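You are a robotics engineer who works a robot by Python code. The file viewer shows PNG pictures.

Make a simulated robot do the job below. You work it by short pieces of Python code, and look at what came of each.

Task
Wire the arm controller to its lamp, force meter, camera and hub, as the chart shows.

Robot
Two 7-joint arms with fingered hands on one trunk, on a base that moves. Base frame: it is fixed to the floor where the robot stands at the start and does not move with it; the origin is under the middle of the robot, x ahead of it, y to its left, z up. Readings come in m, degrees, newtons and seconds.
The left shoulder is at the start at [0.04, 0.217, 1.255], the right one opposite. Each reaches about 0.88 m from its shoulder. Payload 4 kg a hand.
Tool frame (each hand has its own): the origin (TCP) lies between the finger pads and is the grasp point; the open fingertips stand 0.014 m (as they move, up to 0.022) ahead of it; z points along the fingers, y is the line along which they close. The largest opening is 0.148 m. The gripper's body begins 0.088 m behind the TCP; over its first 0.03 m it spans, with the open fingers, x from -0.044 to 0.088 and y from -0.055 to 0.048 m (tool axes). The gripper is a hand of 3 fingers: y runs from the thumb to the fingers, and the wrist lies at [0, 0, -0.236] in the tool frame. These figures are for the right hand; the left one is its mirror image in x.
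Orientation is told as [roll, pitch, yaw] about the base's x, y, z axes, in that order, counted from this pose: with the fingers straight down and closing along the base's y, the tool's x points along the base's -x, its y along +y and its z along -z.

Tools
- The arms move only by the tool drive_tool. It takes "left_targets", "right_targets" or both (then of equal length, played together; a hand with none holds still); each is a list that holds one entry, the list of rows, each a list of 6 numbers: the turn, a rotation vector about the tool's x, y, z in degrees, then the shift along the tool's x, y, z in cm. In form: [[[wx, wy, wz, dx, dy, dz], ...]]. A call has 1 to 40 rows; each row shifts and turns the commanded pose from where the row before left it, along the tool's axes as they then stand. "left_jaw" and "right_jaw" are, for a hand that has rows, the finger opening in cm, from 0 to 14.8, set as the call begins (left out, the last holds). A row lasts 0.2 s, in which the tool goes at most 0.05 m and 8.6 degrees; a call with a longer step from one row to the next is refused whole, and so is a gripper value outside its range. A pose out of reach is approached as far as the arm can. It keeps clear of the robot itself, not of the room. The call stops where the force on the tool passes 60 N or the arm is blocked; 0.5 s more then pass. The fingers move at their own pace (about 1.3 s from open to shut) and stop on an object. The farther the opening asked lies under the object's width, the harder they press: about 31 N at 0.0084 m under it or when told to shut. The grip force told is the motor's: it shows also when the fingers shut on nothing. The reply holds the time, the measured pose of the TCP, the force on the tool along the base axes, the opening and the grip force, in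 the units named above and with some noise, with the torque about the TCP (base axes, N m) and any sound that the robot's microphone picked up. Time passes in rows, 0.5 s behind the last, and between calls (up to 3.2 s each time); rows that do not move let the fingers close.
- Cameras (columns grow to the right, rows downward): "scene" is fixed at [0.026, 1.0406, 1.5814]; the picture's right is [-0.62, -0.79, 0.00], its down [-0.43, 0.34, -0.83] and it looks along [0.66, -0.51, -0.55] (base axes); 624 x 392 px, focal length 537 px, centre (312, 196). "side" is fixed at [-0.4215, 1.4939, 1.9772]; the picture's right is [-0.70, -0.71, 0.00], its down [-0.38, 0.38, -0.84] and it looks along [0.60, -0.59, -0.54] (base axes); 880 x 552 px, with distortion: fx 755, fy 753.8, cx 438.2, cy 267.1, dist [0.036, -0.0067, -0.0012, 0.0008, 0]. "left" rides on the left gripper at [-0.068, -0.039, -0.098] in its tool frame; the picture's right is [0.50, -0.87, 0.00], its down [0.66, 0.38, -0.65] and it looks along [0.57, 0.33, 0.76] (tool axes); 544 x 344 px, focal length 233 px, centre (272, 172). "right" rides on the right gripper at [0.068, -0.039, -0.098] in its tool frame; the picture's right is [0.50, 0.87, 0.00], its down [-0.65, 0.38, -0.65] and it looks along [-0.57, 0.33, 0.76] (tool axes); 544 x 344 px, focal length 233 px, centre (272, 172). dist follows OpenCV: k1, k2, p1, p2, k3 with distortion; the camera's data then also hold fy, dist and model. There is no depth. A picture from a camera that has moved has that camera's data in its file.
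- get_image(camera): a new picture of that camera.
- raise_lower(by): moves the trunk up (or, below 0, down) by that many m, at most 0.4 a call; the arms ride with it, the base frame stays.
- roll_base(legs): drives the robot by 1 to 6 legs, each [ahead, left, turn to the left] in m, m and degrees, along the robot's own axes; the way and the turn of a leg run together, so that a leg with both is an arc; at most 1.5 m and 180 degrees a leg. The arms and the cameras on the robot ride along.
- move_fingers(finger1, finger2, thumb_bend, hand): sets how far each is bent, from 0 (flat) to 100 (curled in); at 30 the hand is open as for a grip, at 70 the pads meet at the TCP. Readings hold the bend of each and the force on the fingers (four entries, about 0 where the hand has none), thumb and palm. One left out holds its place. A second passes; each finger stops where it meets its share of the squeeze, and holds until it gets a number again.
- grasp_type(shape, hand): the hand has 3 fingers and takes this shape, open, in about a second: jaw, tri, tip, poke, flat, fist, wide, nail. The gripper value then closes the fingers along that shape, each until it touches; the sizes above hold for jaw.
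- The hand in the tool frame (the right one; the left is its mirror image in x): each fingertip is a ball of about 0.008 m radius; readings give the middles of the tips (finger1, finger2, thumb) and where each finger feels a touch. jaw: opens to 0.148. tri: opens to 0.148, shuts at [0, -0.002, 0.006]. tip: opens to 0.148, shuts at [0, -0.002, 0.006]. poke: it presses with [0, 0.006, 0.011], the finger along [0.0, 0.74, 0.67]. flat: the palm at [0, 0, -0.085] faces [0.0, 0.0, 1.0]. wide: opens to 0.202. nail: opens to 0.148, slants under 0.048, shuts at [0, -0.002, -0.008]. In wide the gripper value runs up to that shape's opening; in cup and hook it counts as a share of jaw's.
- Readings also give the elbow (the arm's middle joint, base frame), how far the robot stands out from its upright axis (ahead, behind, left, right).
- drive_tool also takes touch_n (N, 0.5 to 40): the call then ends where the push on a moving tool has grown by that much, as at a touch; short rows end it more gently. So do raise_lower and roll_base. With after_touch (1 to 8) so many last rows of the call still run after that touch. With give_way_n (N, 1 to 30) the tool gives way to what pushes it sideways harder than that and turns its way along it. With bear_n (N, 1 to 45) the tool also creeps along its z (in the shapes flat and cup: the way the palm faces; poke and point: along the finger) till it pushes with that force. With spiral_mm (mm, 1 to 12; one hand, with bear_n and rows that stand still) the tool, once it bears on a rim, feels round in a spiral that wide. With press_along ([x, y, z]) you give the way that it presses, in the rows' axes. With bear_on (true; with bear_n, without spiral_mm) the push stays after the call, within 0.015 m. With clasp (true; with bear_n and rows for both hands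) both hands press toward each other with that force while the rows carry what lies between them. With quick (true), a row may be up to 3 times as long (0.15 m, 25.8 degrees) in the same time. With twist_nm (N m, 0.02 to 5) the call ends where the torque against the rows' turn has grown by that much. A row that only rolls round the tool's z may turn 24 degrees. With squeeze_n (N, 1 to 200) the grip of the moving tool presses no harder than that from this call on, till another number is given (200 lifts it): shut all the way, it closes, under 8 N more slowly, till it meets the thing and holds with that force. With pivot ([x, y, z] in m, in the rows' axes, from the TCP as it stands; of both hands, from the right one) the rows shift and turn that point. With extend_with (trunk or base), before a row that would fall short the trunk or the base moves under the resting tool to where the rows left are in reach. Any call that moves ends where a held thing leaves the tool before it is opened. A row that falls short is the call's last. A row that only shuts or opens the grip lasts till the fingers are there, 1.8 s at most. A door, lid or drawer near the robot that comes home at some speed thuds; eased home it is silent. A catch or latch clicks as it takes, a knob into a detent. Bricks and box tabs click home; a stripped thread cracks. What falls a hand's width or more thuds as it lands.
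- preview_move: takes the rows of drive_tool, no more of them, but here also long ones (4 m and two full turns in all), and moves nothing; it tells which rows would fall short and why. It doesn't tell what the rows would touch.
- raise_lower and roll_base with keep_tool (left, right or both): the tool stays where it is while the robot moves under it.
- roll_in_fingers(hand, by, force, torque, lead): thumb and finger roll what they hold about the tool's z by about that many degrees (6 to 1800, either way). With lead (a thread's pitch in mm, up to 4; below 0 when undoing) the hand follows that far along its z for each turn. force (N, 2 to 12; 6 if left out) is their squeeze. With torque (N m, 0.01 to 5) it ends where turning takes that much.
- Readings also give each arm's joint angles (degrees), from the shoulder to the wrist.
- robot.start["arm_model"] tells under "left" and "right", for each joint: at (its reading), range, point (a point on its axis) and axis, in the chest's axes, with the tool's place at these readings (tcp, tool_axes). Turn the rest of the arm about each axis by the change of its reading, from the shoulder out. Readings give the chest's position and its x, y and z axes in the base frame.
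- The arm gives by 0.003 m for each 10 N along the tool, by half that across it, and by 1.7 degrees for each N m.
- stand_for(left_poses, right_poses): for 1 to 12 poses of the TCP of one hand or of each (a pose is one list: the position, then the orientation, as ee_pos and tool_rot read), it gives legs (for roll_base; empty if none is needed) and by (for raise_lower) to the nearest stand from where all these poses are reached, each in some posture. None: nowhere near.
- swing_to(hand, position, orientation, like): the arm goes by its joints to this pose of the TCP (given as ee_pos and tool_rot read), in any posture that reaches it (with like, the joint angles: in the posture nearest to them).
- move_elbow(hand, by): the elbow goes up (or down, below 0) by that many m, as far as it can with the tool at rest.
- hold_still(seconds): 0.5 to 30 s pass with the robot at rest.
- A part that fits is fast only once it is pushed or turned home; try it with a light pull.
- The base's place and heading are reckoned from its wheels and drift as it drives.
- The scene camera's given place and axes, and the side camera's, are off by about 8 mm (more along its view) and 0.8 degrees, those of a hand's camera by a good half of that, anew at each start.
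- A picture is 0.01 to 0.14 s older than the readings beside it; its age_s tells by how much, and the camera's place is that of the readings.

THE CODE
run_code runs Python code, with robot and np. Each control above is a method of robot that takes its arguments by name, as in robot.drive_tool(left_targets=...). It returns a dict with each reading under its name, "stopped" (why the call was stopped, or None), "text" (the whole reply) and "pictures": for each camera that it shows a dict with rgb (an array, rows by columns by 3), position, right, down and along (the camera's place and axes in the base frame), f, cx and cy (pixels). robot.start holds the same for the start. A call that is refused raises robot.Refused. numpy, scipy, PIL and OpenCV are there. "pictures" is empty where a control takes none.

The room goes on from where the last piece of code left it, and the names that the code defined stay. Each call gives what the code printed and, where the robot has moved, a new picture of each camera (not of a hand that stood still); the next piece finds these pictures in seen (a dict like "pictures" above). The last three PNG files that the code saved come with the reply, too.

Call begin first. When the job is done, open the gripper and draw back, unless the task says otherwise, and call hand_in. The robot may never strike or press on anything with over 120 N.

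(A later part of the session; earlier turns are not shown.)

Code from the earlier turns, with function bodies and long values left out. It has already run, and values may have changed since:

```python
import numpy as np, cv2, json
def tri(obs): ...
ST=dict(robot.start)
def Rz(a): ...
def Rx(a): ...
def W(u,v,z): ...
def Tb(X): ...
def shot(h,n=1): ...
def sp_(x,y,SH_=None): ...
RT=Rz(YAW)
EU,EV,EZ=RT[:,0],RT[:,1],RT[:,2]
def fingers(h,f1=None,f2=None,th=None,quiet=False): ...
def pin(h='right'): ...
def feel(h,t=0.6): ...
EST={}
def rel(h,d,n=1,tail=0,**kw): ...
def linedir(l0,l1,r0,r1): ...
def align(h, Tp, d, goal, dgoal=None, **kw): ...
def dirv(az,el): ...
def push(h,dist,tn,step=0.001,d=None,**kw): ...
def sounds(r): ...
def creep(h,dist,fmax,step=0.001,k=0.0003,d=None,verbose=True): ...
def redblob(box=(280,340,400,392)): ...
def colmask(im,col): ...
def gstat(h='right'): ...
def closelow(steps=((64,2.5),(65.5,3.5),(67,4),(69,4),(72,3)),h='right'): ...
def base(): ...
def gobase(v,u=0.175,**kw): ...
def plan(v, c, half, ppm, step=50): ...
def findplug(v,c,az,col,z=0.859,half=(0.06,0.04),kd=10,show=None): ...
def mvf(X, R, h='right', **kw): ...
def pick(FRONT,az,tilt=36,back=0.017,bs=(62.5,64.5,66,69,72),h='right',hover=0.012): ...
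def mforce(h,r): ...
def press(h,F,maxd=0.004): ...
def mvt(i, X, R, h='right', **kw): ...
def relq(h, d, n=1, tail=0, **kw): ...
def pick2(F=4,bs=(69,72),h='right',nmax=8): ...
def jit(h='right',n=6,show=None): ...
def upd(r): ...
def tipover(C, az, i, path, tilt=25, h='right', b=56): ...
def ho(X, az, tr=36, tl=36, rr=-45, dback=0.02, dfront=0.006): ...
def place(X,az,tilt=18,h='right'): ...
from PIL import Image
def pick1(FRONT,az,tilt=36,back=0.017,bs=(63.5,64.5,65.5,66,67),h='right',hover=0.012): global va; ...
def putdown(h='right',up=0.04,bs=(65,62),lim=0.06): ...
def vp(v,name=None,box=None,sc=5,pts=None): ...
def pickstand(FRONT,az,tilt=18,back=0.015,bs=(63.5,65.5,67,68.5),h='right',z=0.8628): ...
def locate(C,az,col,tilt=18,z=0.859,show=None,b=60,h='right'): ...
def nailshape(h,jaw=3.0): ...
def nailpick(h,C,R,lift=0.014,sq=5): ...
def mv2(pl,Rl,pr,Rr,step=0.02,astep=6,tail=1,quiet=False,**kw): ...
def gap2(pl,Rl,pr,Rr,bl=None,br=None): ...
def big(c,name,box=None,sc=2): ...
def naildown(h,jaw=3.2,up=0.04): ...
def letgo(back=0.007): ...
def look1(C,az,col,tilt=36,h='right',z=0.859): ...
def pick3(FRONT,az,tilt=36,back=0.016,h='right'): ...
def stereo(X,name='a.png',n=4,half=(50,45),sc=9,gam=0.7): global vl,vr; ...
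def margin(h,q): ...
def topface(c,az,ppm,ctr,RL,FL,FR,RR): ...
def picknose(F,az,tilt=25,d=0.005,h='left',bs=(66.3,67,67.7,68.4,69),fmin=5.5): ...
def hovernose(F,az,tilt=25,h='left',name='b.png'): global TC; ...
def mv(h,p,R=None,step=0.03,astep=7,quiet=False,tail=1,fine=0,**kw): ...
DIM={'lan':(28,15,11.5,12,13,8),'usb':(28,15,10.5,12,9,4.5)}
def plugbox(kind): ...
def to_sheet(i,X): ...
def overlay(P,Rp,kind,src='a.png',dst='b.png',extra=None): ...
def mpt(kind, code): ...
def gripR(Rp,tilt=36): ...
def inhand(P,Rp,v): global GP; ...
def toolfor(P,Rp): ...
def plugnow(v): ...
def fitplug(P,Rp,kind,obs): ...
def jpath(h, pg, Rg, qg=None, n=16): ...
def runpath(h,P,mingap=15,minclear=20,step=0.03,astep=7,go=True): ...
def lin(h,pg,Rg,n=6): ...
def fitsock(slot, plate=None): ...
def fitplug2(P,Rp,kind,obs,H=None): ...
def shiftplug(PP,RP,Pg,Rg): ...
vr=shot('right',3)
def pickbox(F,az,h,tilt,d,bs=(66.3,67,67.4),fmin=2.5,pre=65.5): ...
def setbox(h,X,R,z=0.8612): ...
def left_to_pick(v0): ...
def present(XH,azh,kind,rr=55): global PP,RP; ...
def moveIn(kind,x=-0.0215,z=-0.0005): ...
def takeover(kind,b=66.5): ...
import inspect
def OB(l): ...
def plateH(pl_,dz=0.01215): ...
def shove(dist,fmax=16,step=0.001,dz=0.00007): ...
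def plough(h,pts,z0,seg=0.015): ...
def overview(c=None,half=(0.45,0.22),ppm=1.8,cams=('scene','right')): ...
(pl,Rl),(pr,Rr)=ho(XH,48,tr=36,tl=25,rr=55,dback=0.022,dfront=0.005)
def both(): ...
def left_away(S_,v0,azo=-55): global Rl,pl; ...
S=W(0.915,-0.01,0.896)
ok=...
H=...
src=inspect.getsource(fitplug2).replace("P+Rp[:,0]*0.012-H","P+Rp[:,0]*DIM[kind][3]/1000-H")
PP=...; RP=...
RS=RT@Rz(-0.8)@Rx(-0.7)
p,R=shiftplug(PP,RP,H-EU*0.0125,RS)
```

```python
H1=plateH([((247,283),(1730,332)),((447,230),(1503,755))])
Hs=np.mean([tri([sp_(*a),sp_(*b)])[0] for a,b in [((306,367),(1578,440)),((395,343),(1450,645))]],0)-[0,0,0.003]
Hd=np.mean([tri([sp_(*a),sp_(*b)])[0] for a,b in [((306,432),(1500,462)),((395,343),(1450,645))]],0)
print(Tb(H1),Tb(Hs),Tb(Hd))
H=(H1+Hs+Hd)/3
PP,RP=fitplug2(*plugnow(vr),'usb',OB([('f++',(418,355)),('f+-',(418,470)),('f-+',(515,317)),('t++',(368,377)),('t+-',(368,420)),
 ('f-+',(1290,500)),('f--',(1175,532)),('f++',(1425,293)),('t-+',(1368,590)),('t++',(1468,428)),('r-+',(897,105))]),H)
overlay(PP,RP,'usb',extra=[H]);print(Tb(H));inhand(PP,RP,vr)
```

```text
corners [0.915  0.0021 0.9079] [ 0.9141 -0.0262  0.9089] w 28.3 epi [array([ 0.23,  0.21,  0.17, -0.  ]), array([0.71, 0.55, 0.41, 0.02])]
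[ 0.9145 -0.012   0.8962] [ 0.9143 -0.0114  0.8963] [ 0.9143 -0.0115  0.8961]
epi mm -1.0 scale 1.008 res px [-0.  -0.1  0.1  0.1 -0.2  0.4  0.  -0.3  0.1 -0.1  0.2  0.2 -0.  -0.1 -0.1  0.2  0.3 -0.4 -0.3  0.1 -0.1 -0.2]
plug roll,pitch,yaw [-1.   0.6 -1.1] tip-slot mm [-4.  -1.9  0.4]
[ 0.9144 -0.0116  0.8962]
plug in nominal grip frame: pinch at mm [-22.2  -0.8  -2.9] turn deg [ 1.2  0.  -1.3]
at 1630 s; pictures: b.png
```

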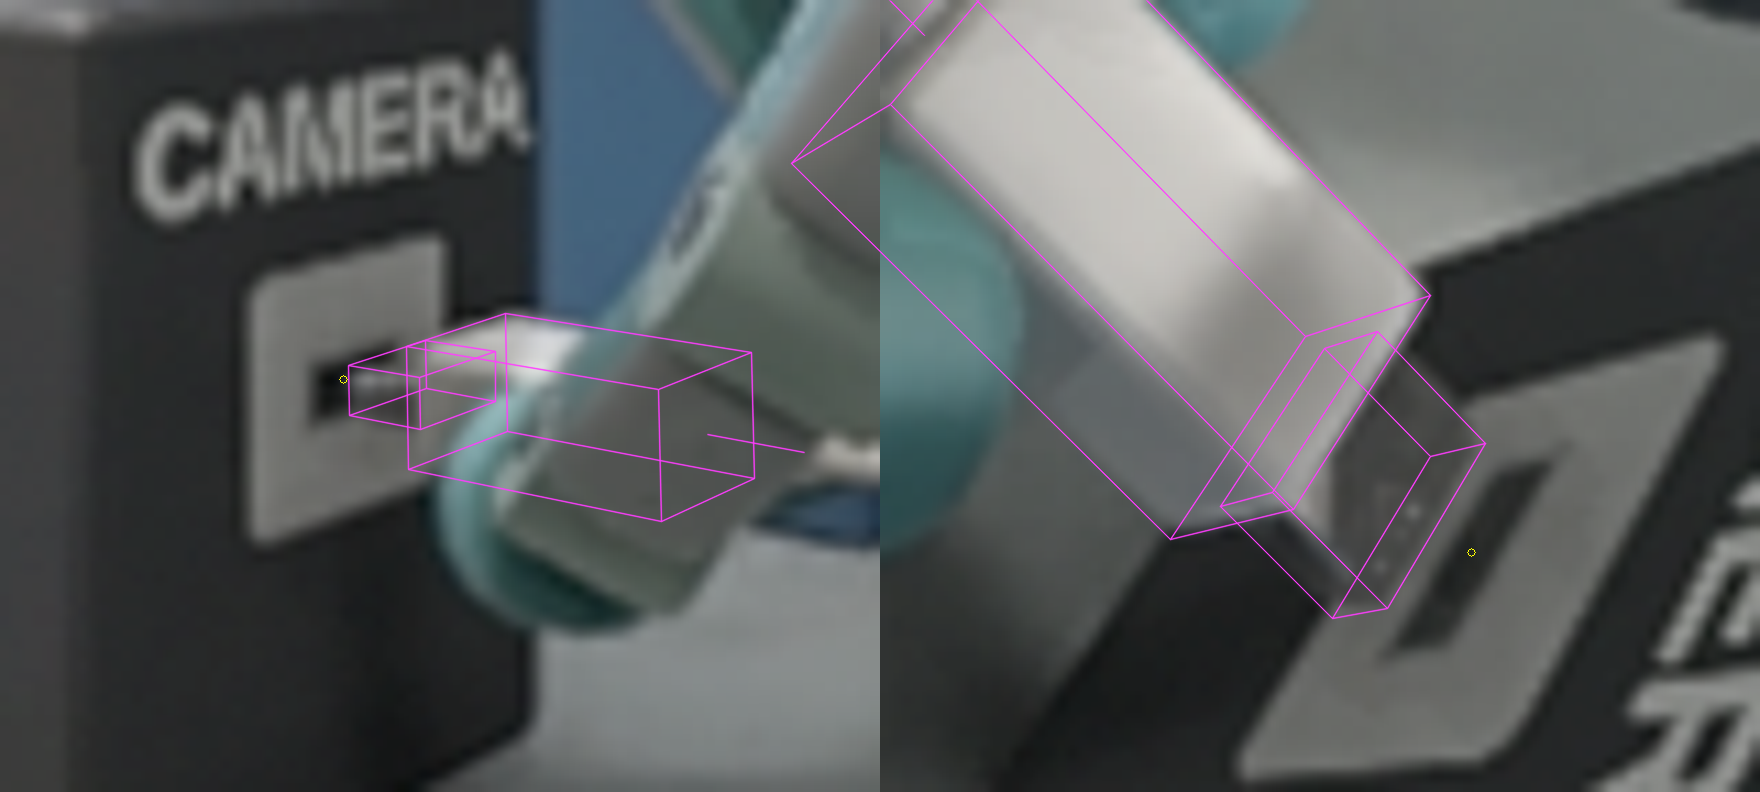

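```python
def tipoff(kind,H,n=2):
    P_,R_=plugnow(shot('right',n));return Tb(P_+R_[:,0]*DIM[kind][3]/1000-H)
def centre(kind,H,out=0.0015):
    for i in range(4):
        e=tipoff(kind,H);print('tip-slot',(e*1000).round(1))
        if np.abs(e[1:]).max()<0.00045 and i>0: break
        g=0.7;rel('right',W(-(e[0]+out)*0.5,-e[1]*g,-e[2]*g),2,tail=3)
centre('usb',H)
log=creep('right',0.010,4.6,k=0.0002)
stereo(H-EU*0.012,half=(40,36),sc=11,gam=0.7);overlay(*plugnow(vr),'usb',extra=[H]);print((tipoff('usb',H)*1000).round(1))
```

```text
tip-slot [-4.  -1.9  0.4]
tip-slot [-3.  -0.6 -1. ]
tip-slot [-2.6  1.   0.4]
tip-slot [-1.4 -0.2 -1.3]
1.0 [ 0.1 -0.1 -0.3] [4.7, 4.8] [-0.2  6.2  4.9]  
2.0 [-0.2 -0.1  0.2] [4.8, 4.7] [-0.2  6.2  4.9]  
3.0 [-1.   0.1  0. ] [5.1, 5.0] [-0.5  7.2  4.8]  
4.0 [-1.6 -0.1  0.1] [4.8, 4.9] [0.1 6.9 5.2]  
5.0 [-2.6 -0.  -0.1] [4.9, 5.1] [0.1 6.9 5.2]  
6.0 [-3.3  0.1  0. ] [5.2, 5.1] [0.1 6.9 5.2]  
7.0 [-3.8 -0.4  0. ] [5.2, 5.3] [-0.8  7.8  5.2]  
8.0 [-4.2 -0.2  0.2] [5.2, 5.2] [-0.8  7.8  5.2]  
9.0 [-5.2  0.  -0.1] [5.4, 5.1] [-0.1  7.8  5. ]  
[6.2 0.2 0.2]
at 1644 s; pictures: scene, right, side, a.png, b.png
```

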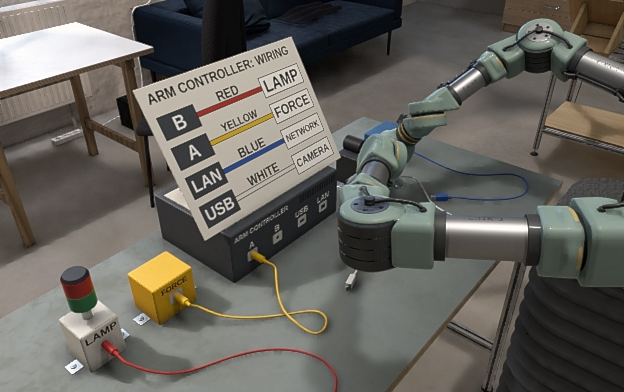

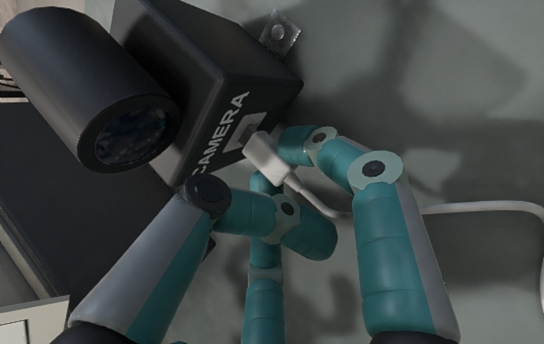

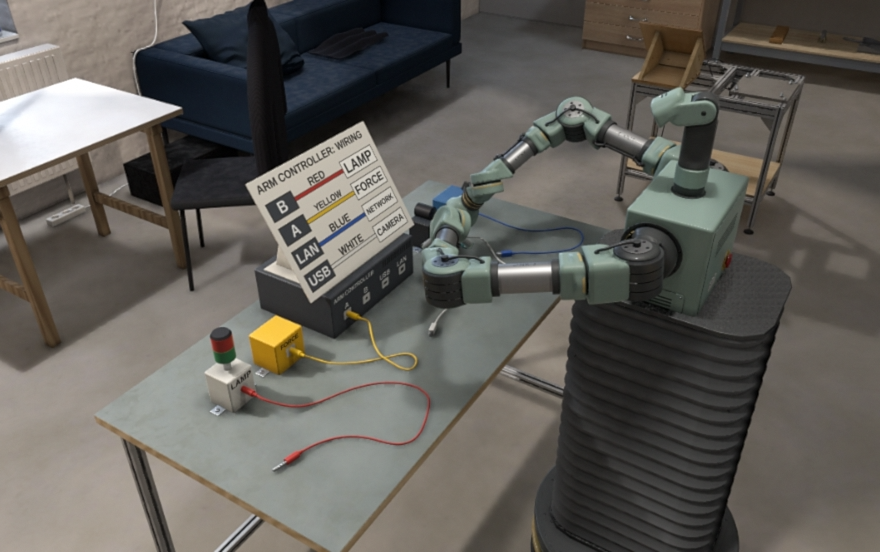

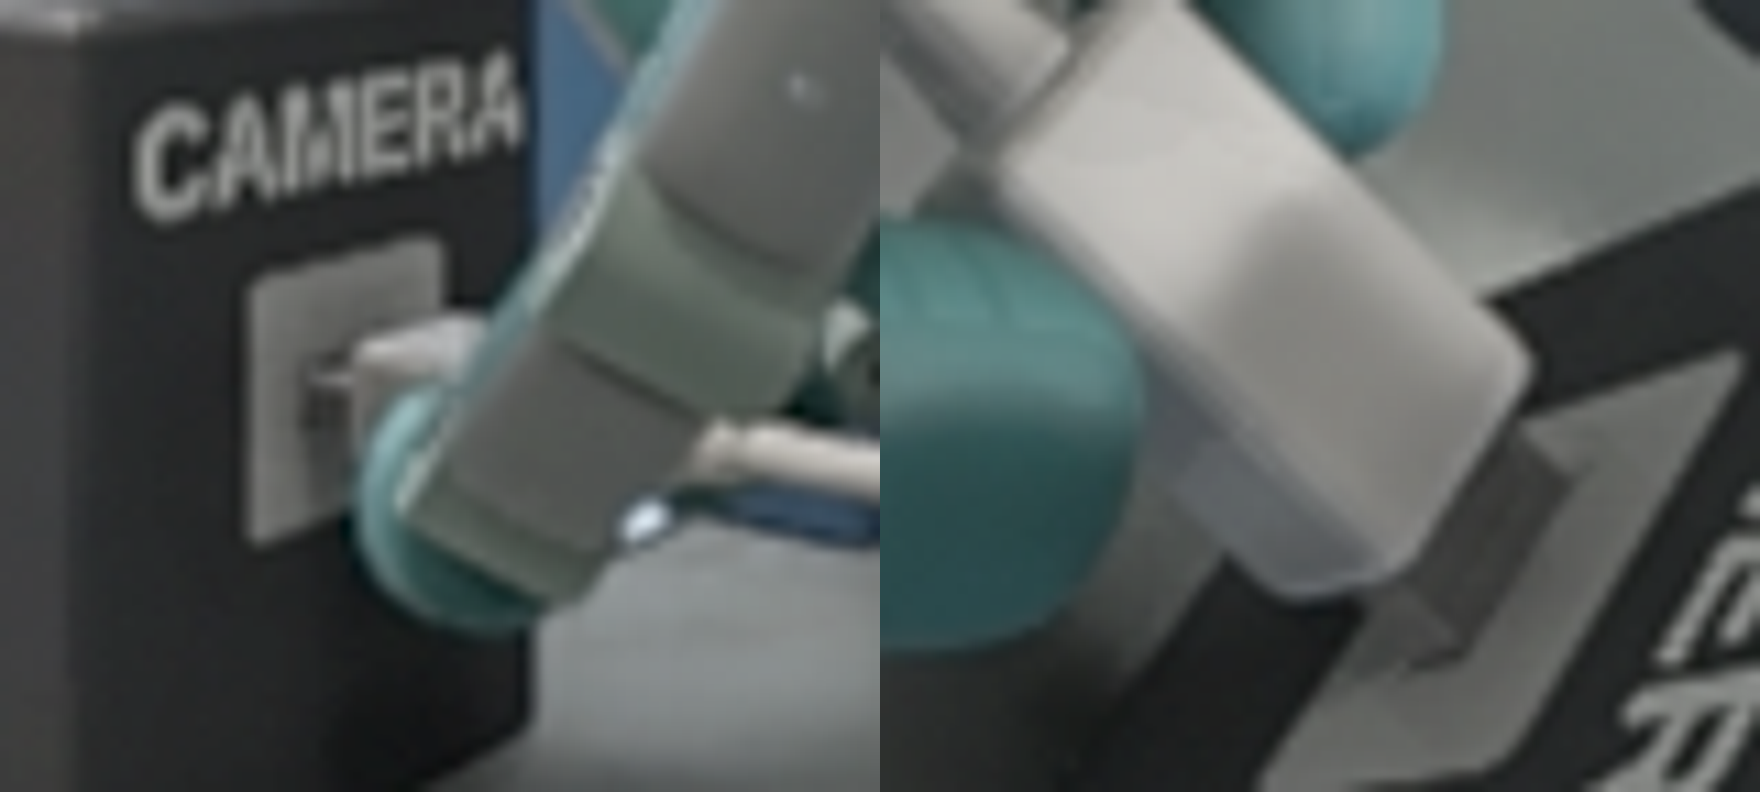

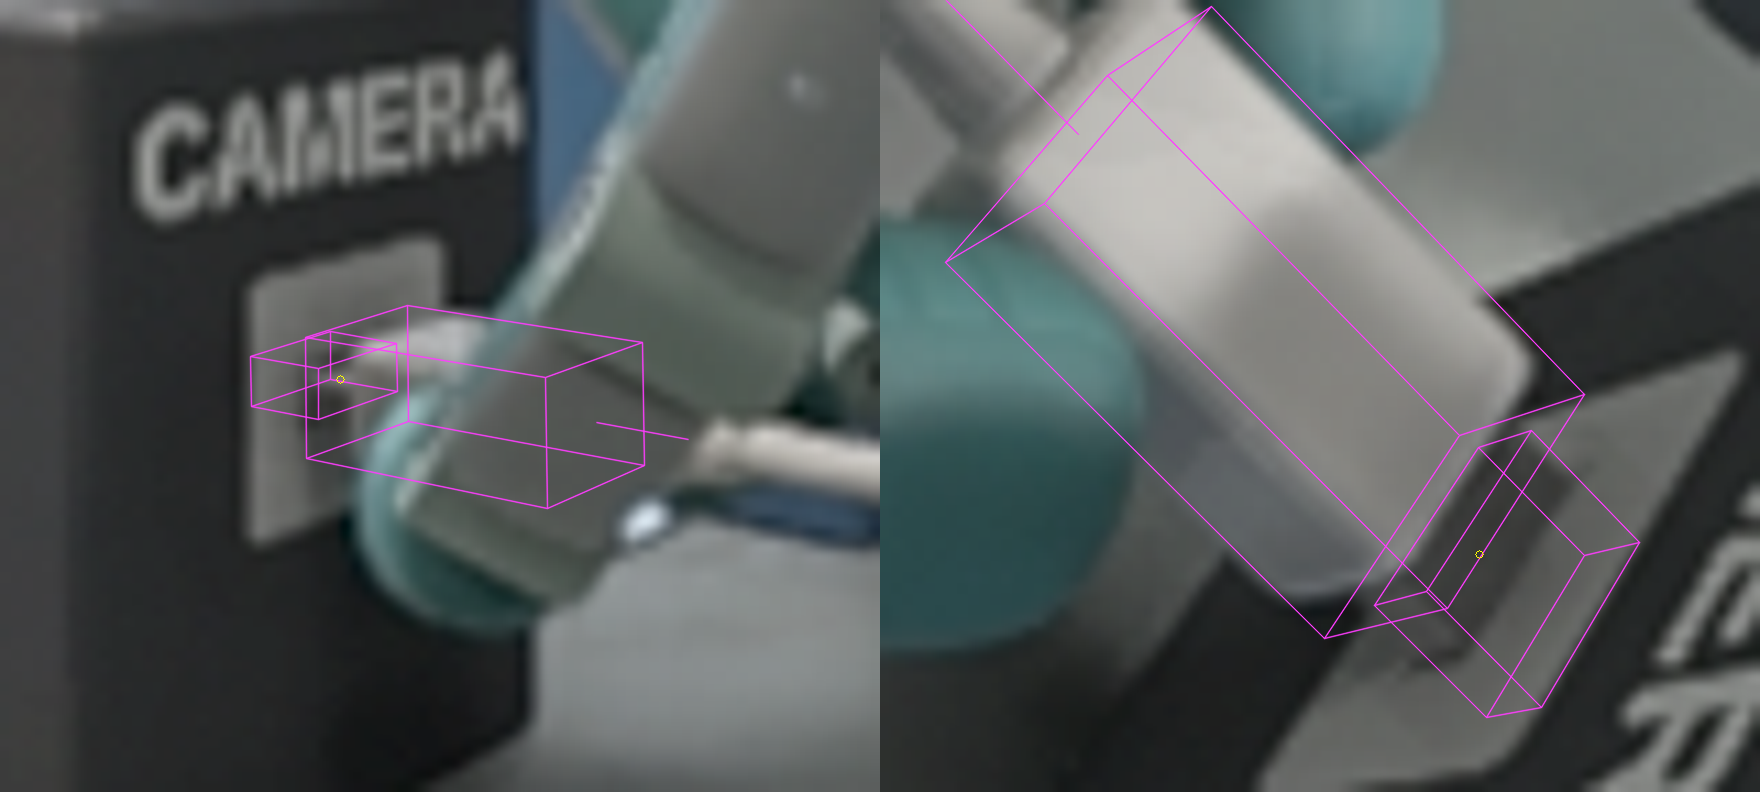

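```python
log=creep('right',0.005,8,k=0.0002)
stereo(H-EU*0.012,half=(40,36),sc=11,gam=0.7);overlay(H-EU*0.004,RS,'usb',extra=[H]);print((tipoff('usb',H)*1000).round(1))
```

```text
1.0 [-5.3 -0.1 -0.1] [5.5, 5.2] [-0.1  7.8  5. ]  
2.0 [-5.5 -0.2  0.3] [5.5, 5.1] [-0.6  8.5  5.9]  
3.0 [-1.6  0.1  0.2] [2.8, 2.6] [-0.1  6.2  3.6]  
4.0 [-1.2 -0.2  0.2] [2.9, 2.7] [-0.1  6.2  3.6]  
5.0 [-1.1 -0.2  0.3] [3.2, 2.6] [-0.1  6.2  3.6]  
[11.9 -0.7  0.2]
at 1651 s; pictures: scene, right, side, a.png, b.png
```

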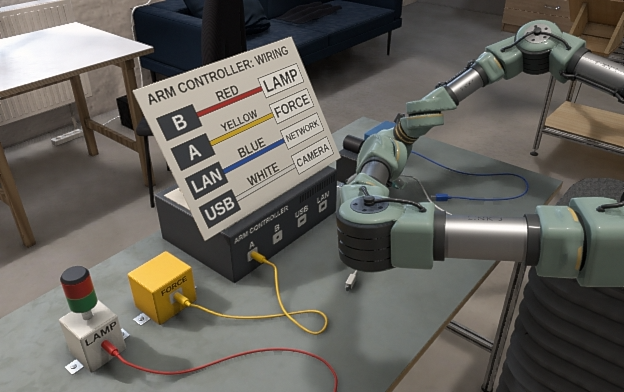

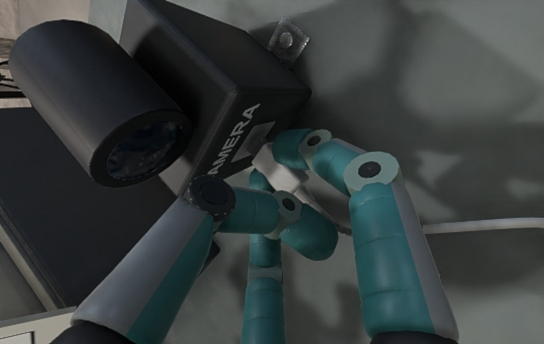

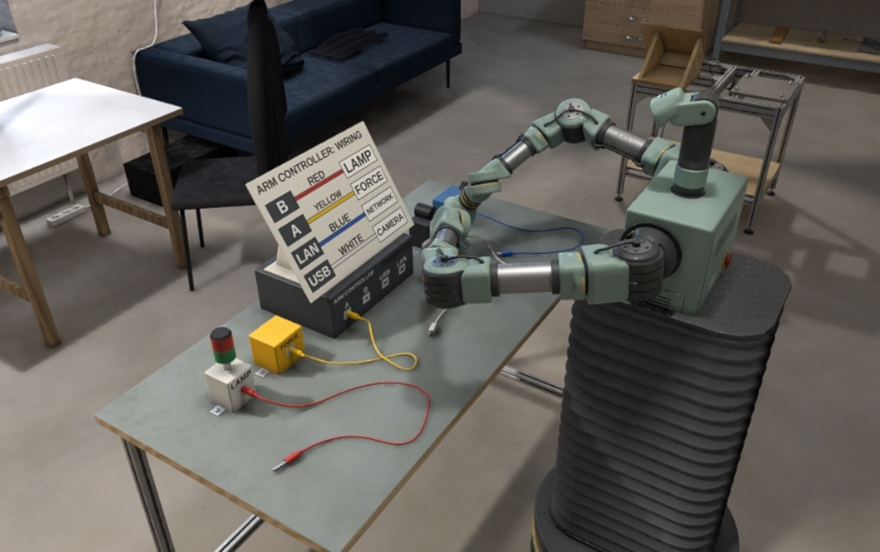

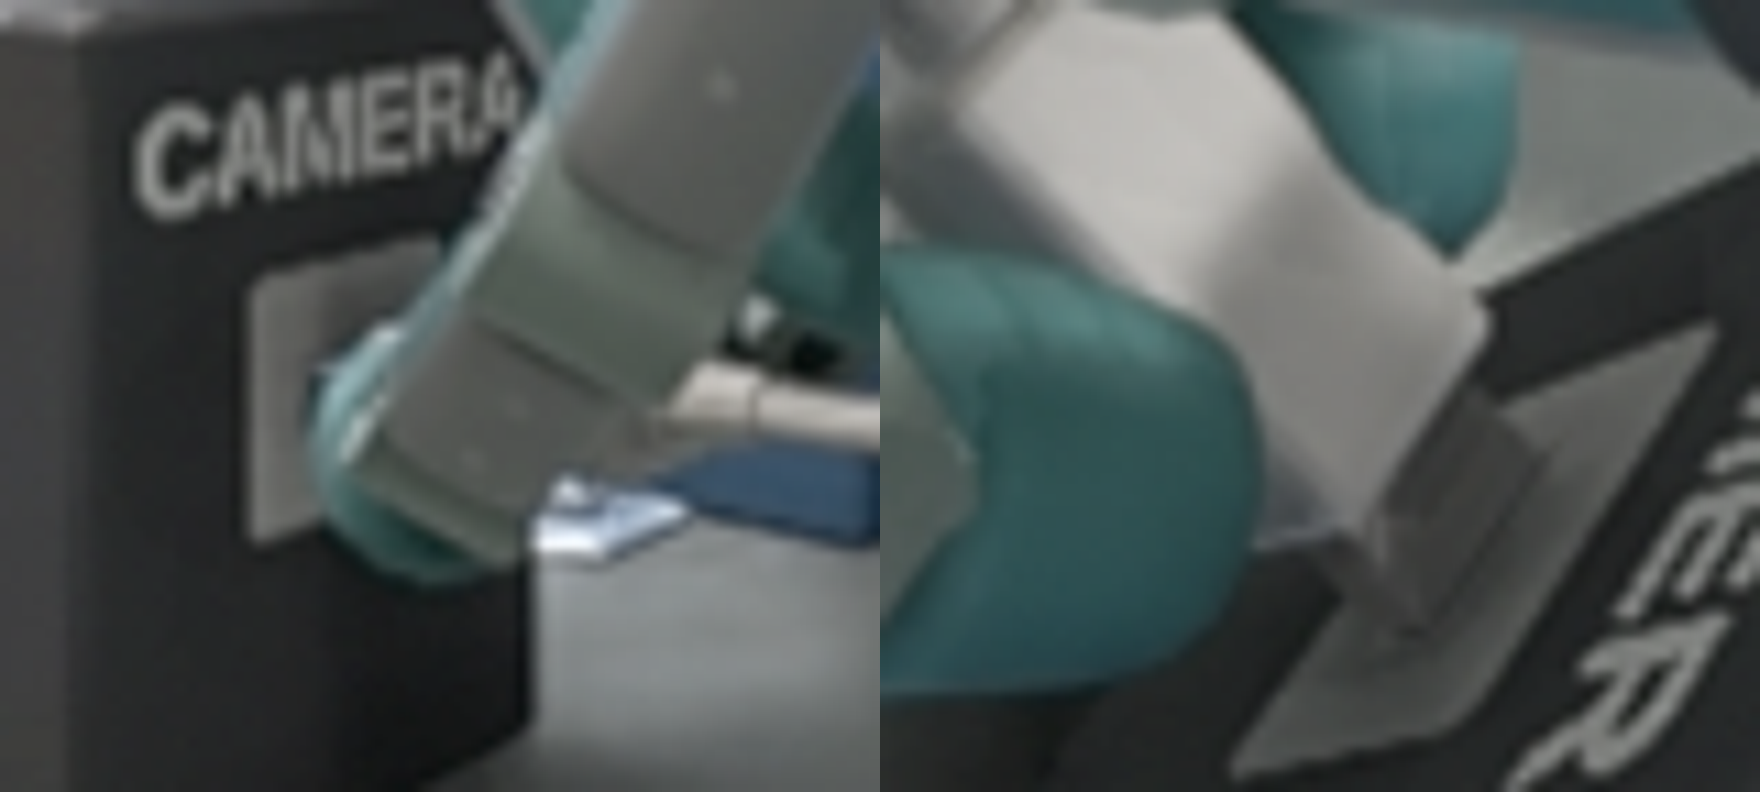

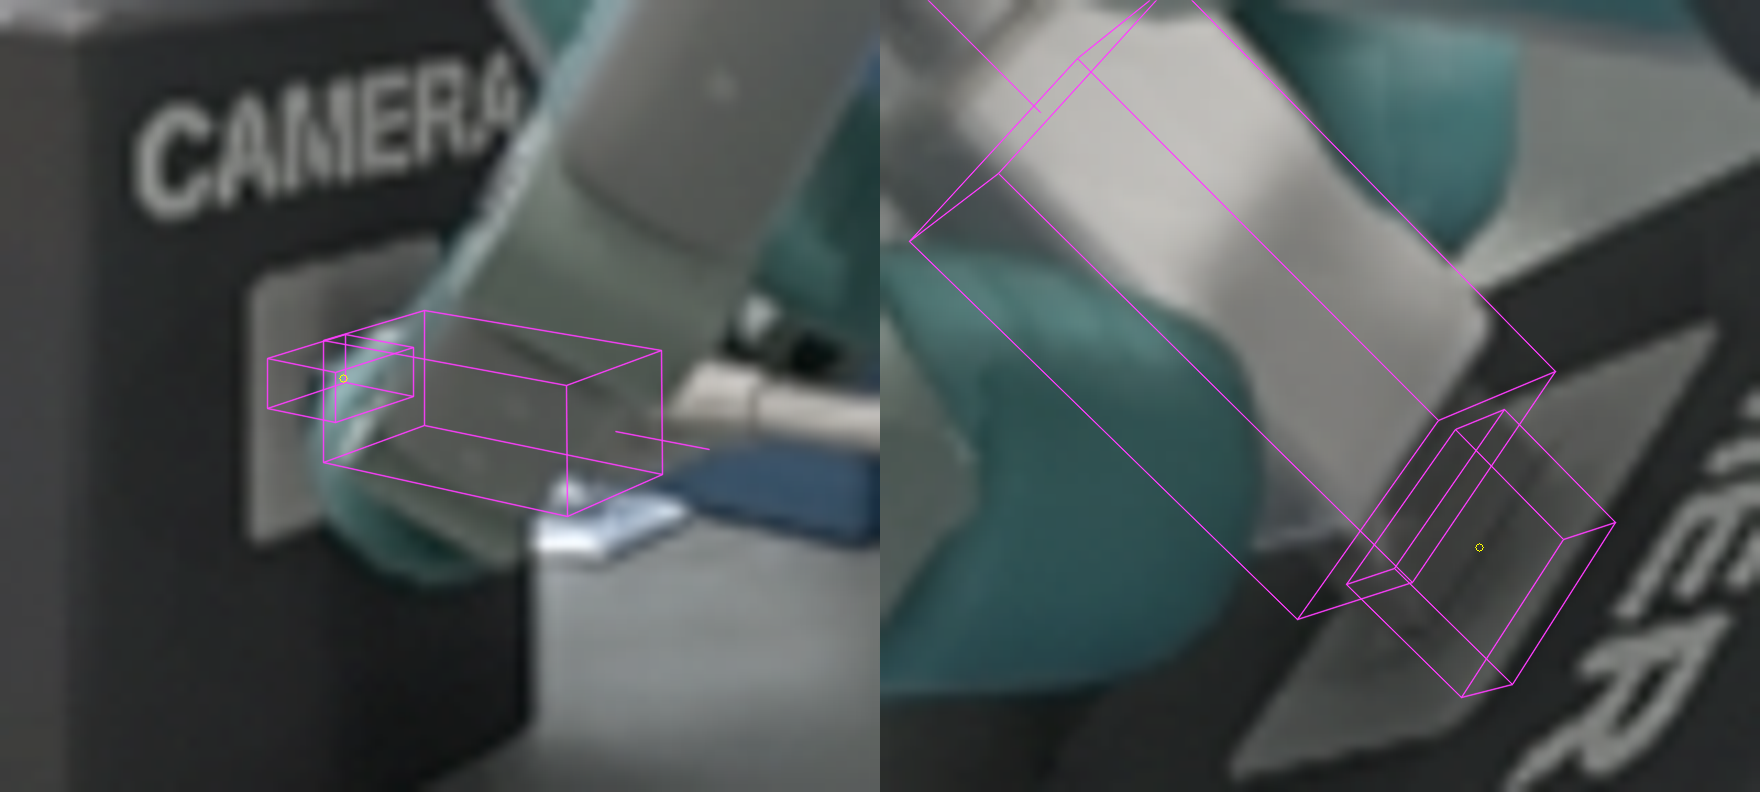

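```python
HC=H.copy()
r=relq('right',W(-0.012,0,0),6,tail=2);print(feel('right').round(1),end='');gstat()
print(ST['right_bend'],ST['right_grasp_force'])
stereo(H-EU*0.03,half=(50,50),sc=9,gam=0.7)
P_,R_=plugnow(vr);overlay(P_-EU*0.011,R_,'usb',extra=[H])
```

```text
[-0.3 -0.3 -0.3]  ff [2.7, 2.8] tips [[11.5, 5.9, 4.1], [-11.1, 5.9, 3.6]] contact dz mm [ 0.1 -0.3]
[68.0, 68.0, 100.0] 3.2
at 1654 s; pictures: scene, right, side, a.png, b.png
```

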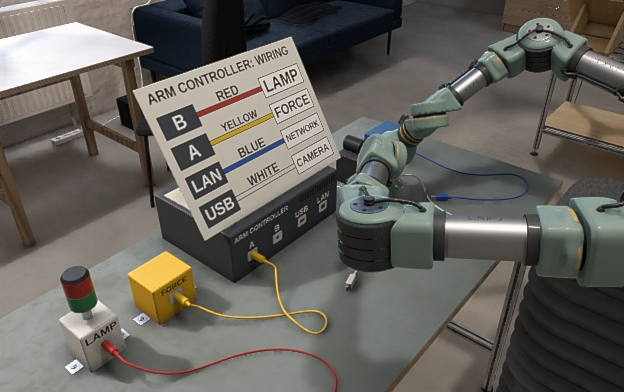

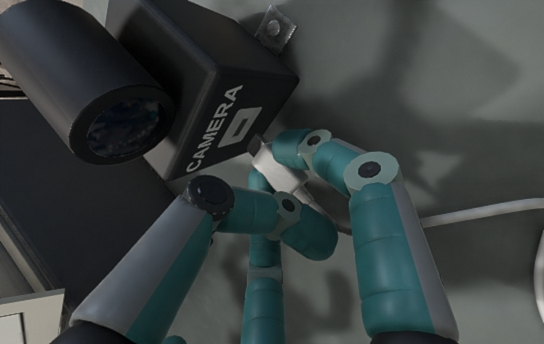

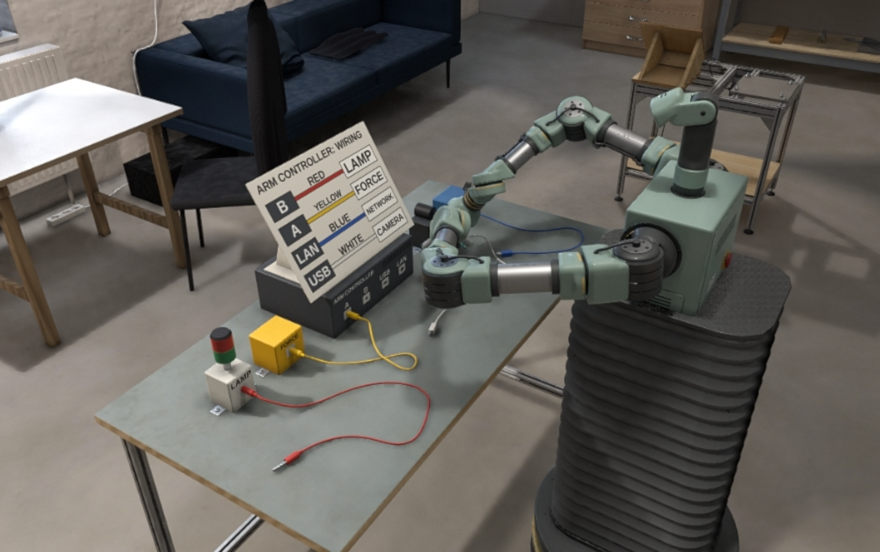

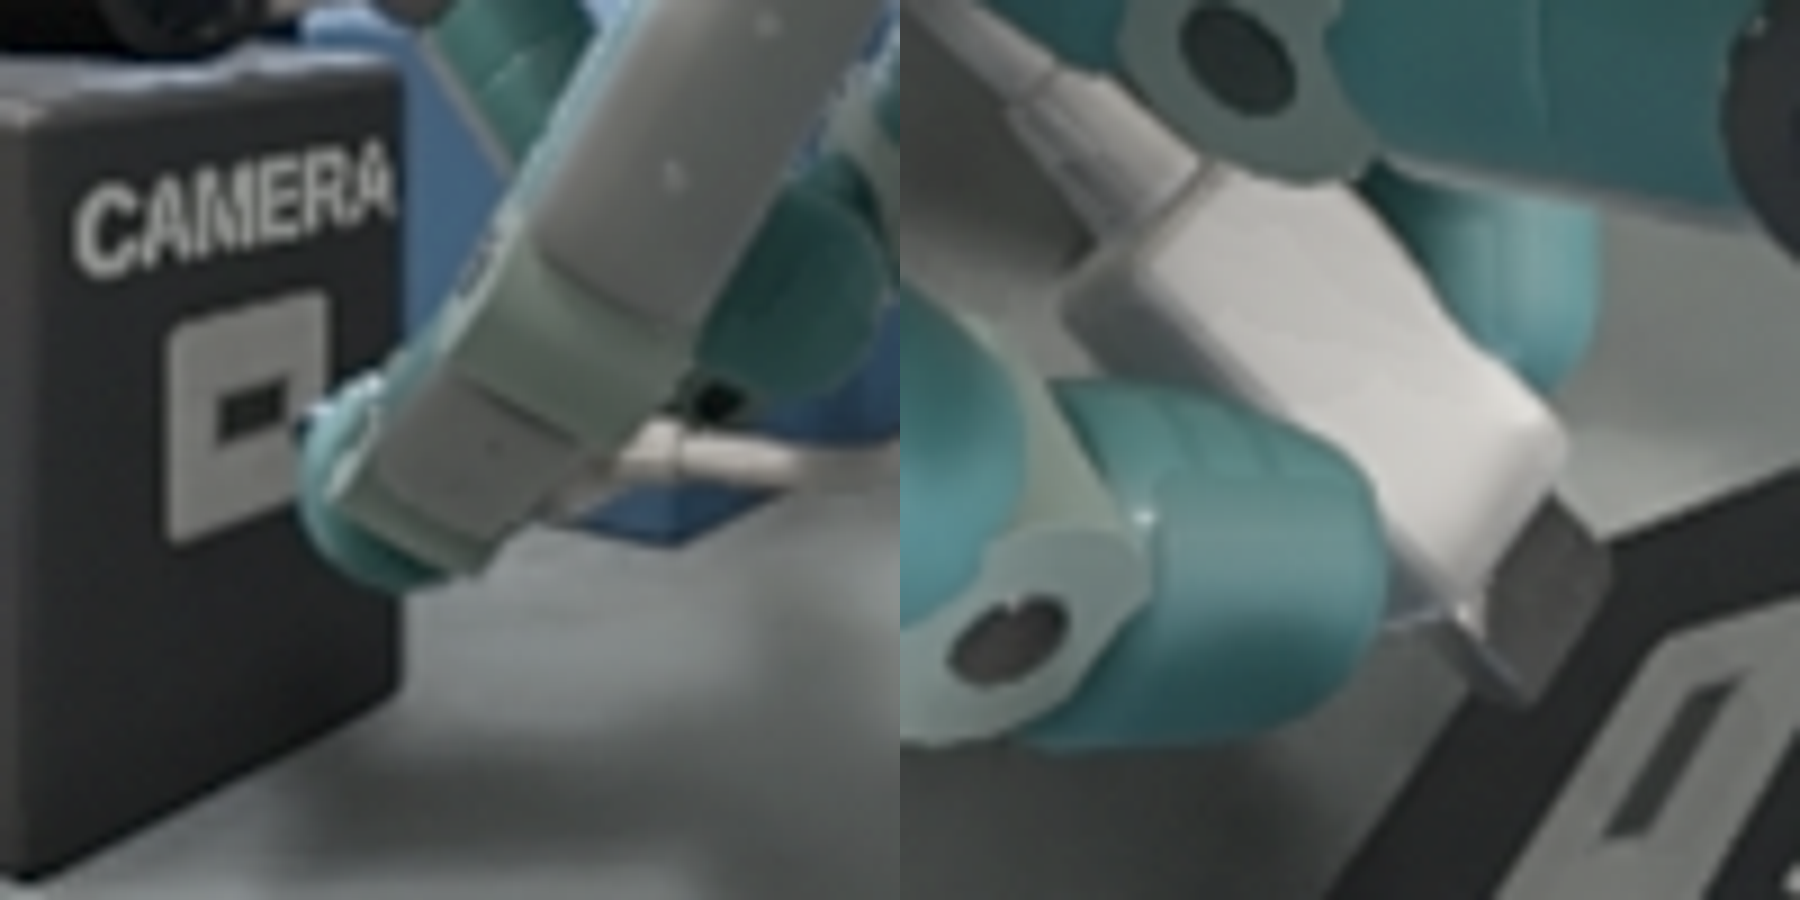

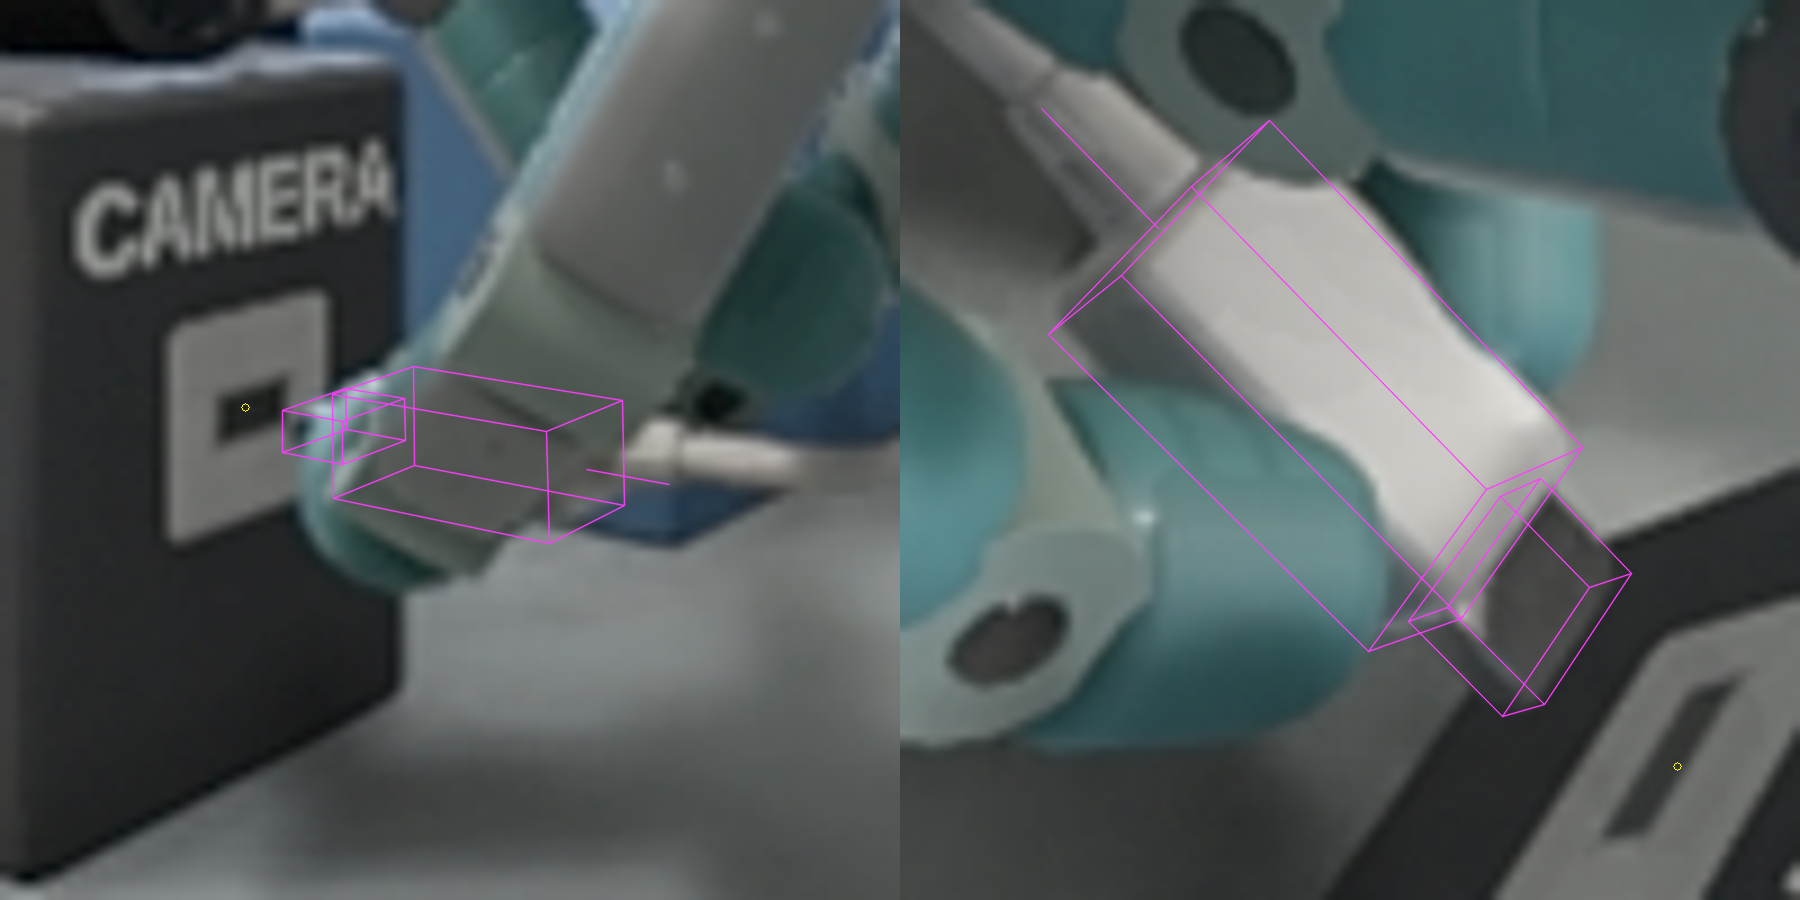

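```python
PP,RP=fitplug2(P_-EU*0.011,R_,'usb',OB([('e',(680,455)),('t++',(305,420)),('f-+',(1452,605)),('f++',(1573,445)),('t-+',(1530,695)),('t++',(1610,565)),('r-+',(1135,262)),('r--',(1055,305)),('e',(1030,85))]))
inhand(PP,RP,vr)
ok=runpath('left',lin('left',W(0.72,0.30,1.02),EST['left'][1]))
if ok: ok=runpath('right',lin('right',*toolfor(W(0.84,0.03,0.885),RT@Rz(15)),n=6),step=0.008,astep=3,minclear=10);gstat()
if ok: ok=runpath('right',lin('right',*toolfor(W(0.81,0.09,0.868),RT@Rz(35)),n=6),step=0.008,astep=3,minclear=3);gstat()
print(Tb(pin('right')[0]),feel('right').round(1));vp(shot('right',2),'pick.png')
```

```text
epi mm -0.5 scale 1.016 res px [ 0.4  0.4 -0.4 -0.6  0.8  0.8  0.2  0.2 -0.7 -0.9 -0.5 -0.4 -0.4 -0.2 -0.6  1.1  1.2 -0.5]
plug roll,pitch,yaw [-2.6  3.9 -1.1] plug in nominal grip frame: pinch at mm [-10.4   0.1  -4. ] turn deg [-0.4  3.3 -1.3]
gap 68 clear ('ctrl/th', 40.2) 12 rows; every row is in reach
at [0.7193 0.3003 1.0206] err [-0.7  0.3  0.6] [88.2, 72.1, -91.4, 120.4, -93.6, 39.1, 99.3]
gap 232 clear ('table/f1', 23.6) 12 rows; every row is in reach
at [0.832  0.0285 0.8918] err [-0.7  0.4  0.8] [99.9, 21.0, -124.9, 101.1, -149.4, 53.9, 76.1]
  ff [2.7, 2.8] tips [[11.5, 5.9, 4.1], [-11.1, 5.9, 3.6]] contact dz mm [ 0.1 -0.3]
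gap 204 clear ('table/f1', 6.6) 12 rows; every row is in reach
at [0.8061 0.0865 0.8727] err [ 2.4  0.8 -1.4] [96.5, 19.8, -123.7, 99.8, -145.7, 40.5, 64.0]
  ff [2.8, 2.8] tips [[11.5, 5.9, 4.1], [-11.1, 5.9, 3.6]] contact dz mm [0.3 0. ]
[0.8045 0.0844 0.8625] [-0.1 -0.1 -0.1]
at 1663 s; pictures: scene, right, left, side, pick.png
```

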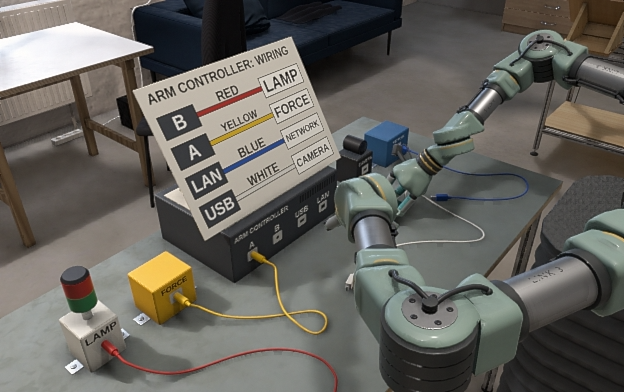

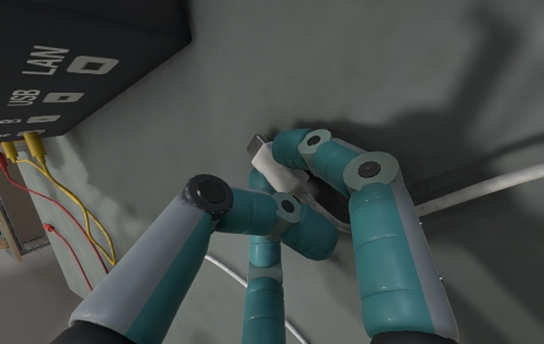

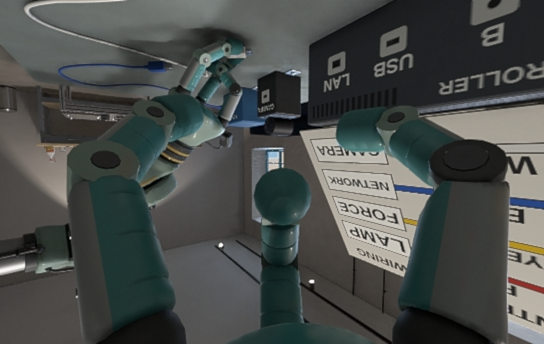

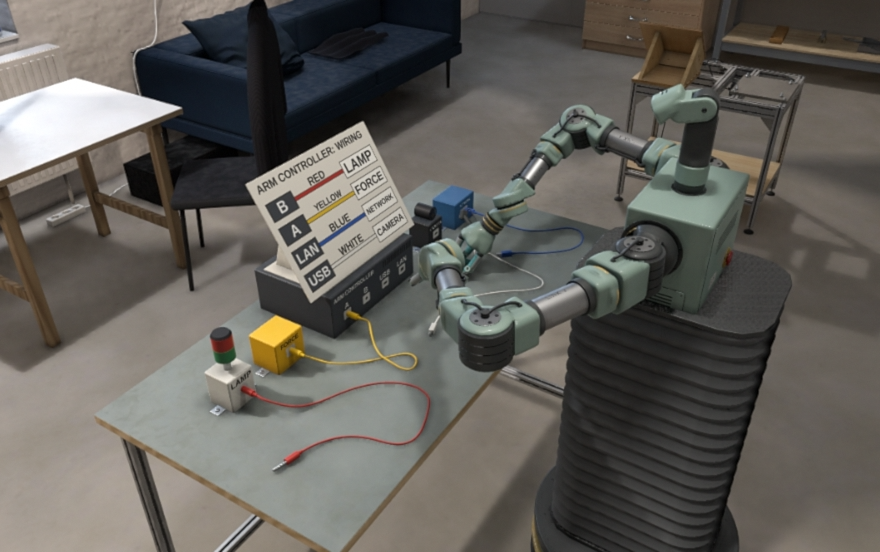

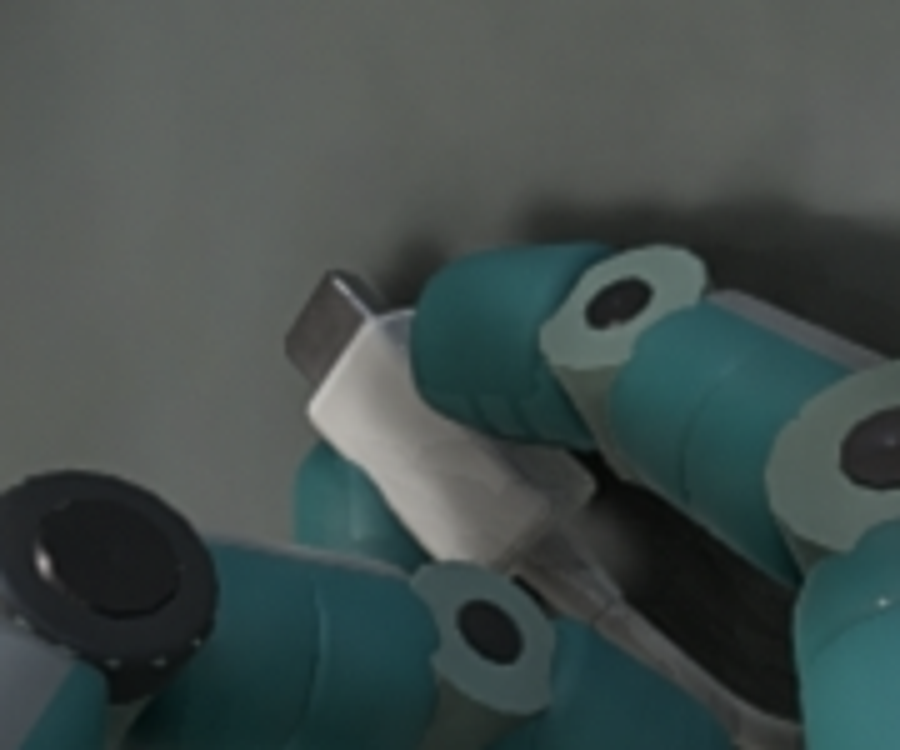

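```python
r=rel('right',[0,0,-0.001],1,tail=3);print(mforce('right',r).round(1));gstat()
fingers('right',62,62,quiet=True);gstat();va=shot('right',2)
relq('right',[0,0,0.035],6,tail=2);vb=shot('right',3)
Image.fromarray(np.hstack([vp(va),vp(vb)])).save('pick.png')
overview(cams=('scene','side'))
```

```text
[-0.3  0.3 -0.3]
  ff [2.7, 2.8] tips [[11.5, 5.9, 4.1], [-11.1, 5.9, 3.6]] contact dz mm [ 0.2 -0.2]
  ff [0.1, 0.1] tips [[20.5, 12.6, 4.7], [-21.0, 11.5, 4.9]]
at 1667 s; pictures: scene, right, side, pick.png, a.png
```

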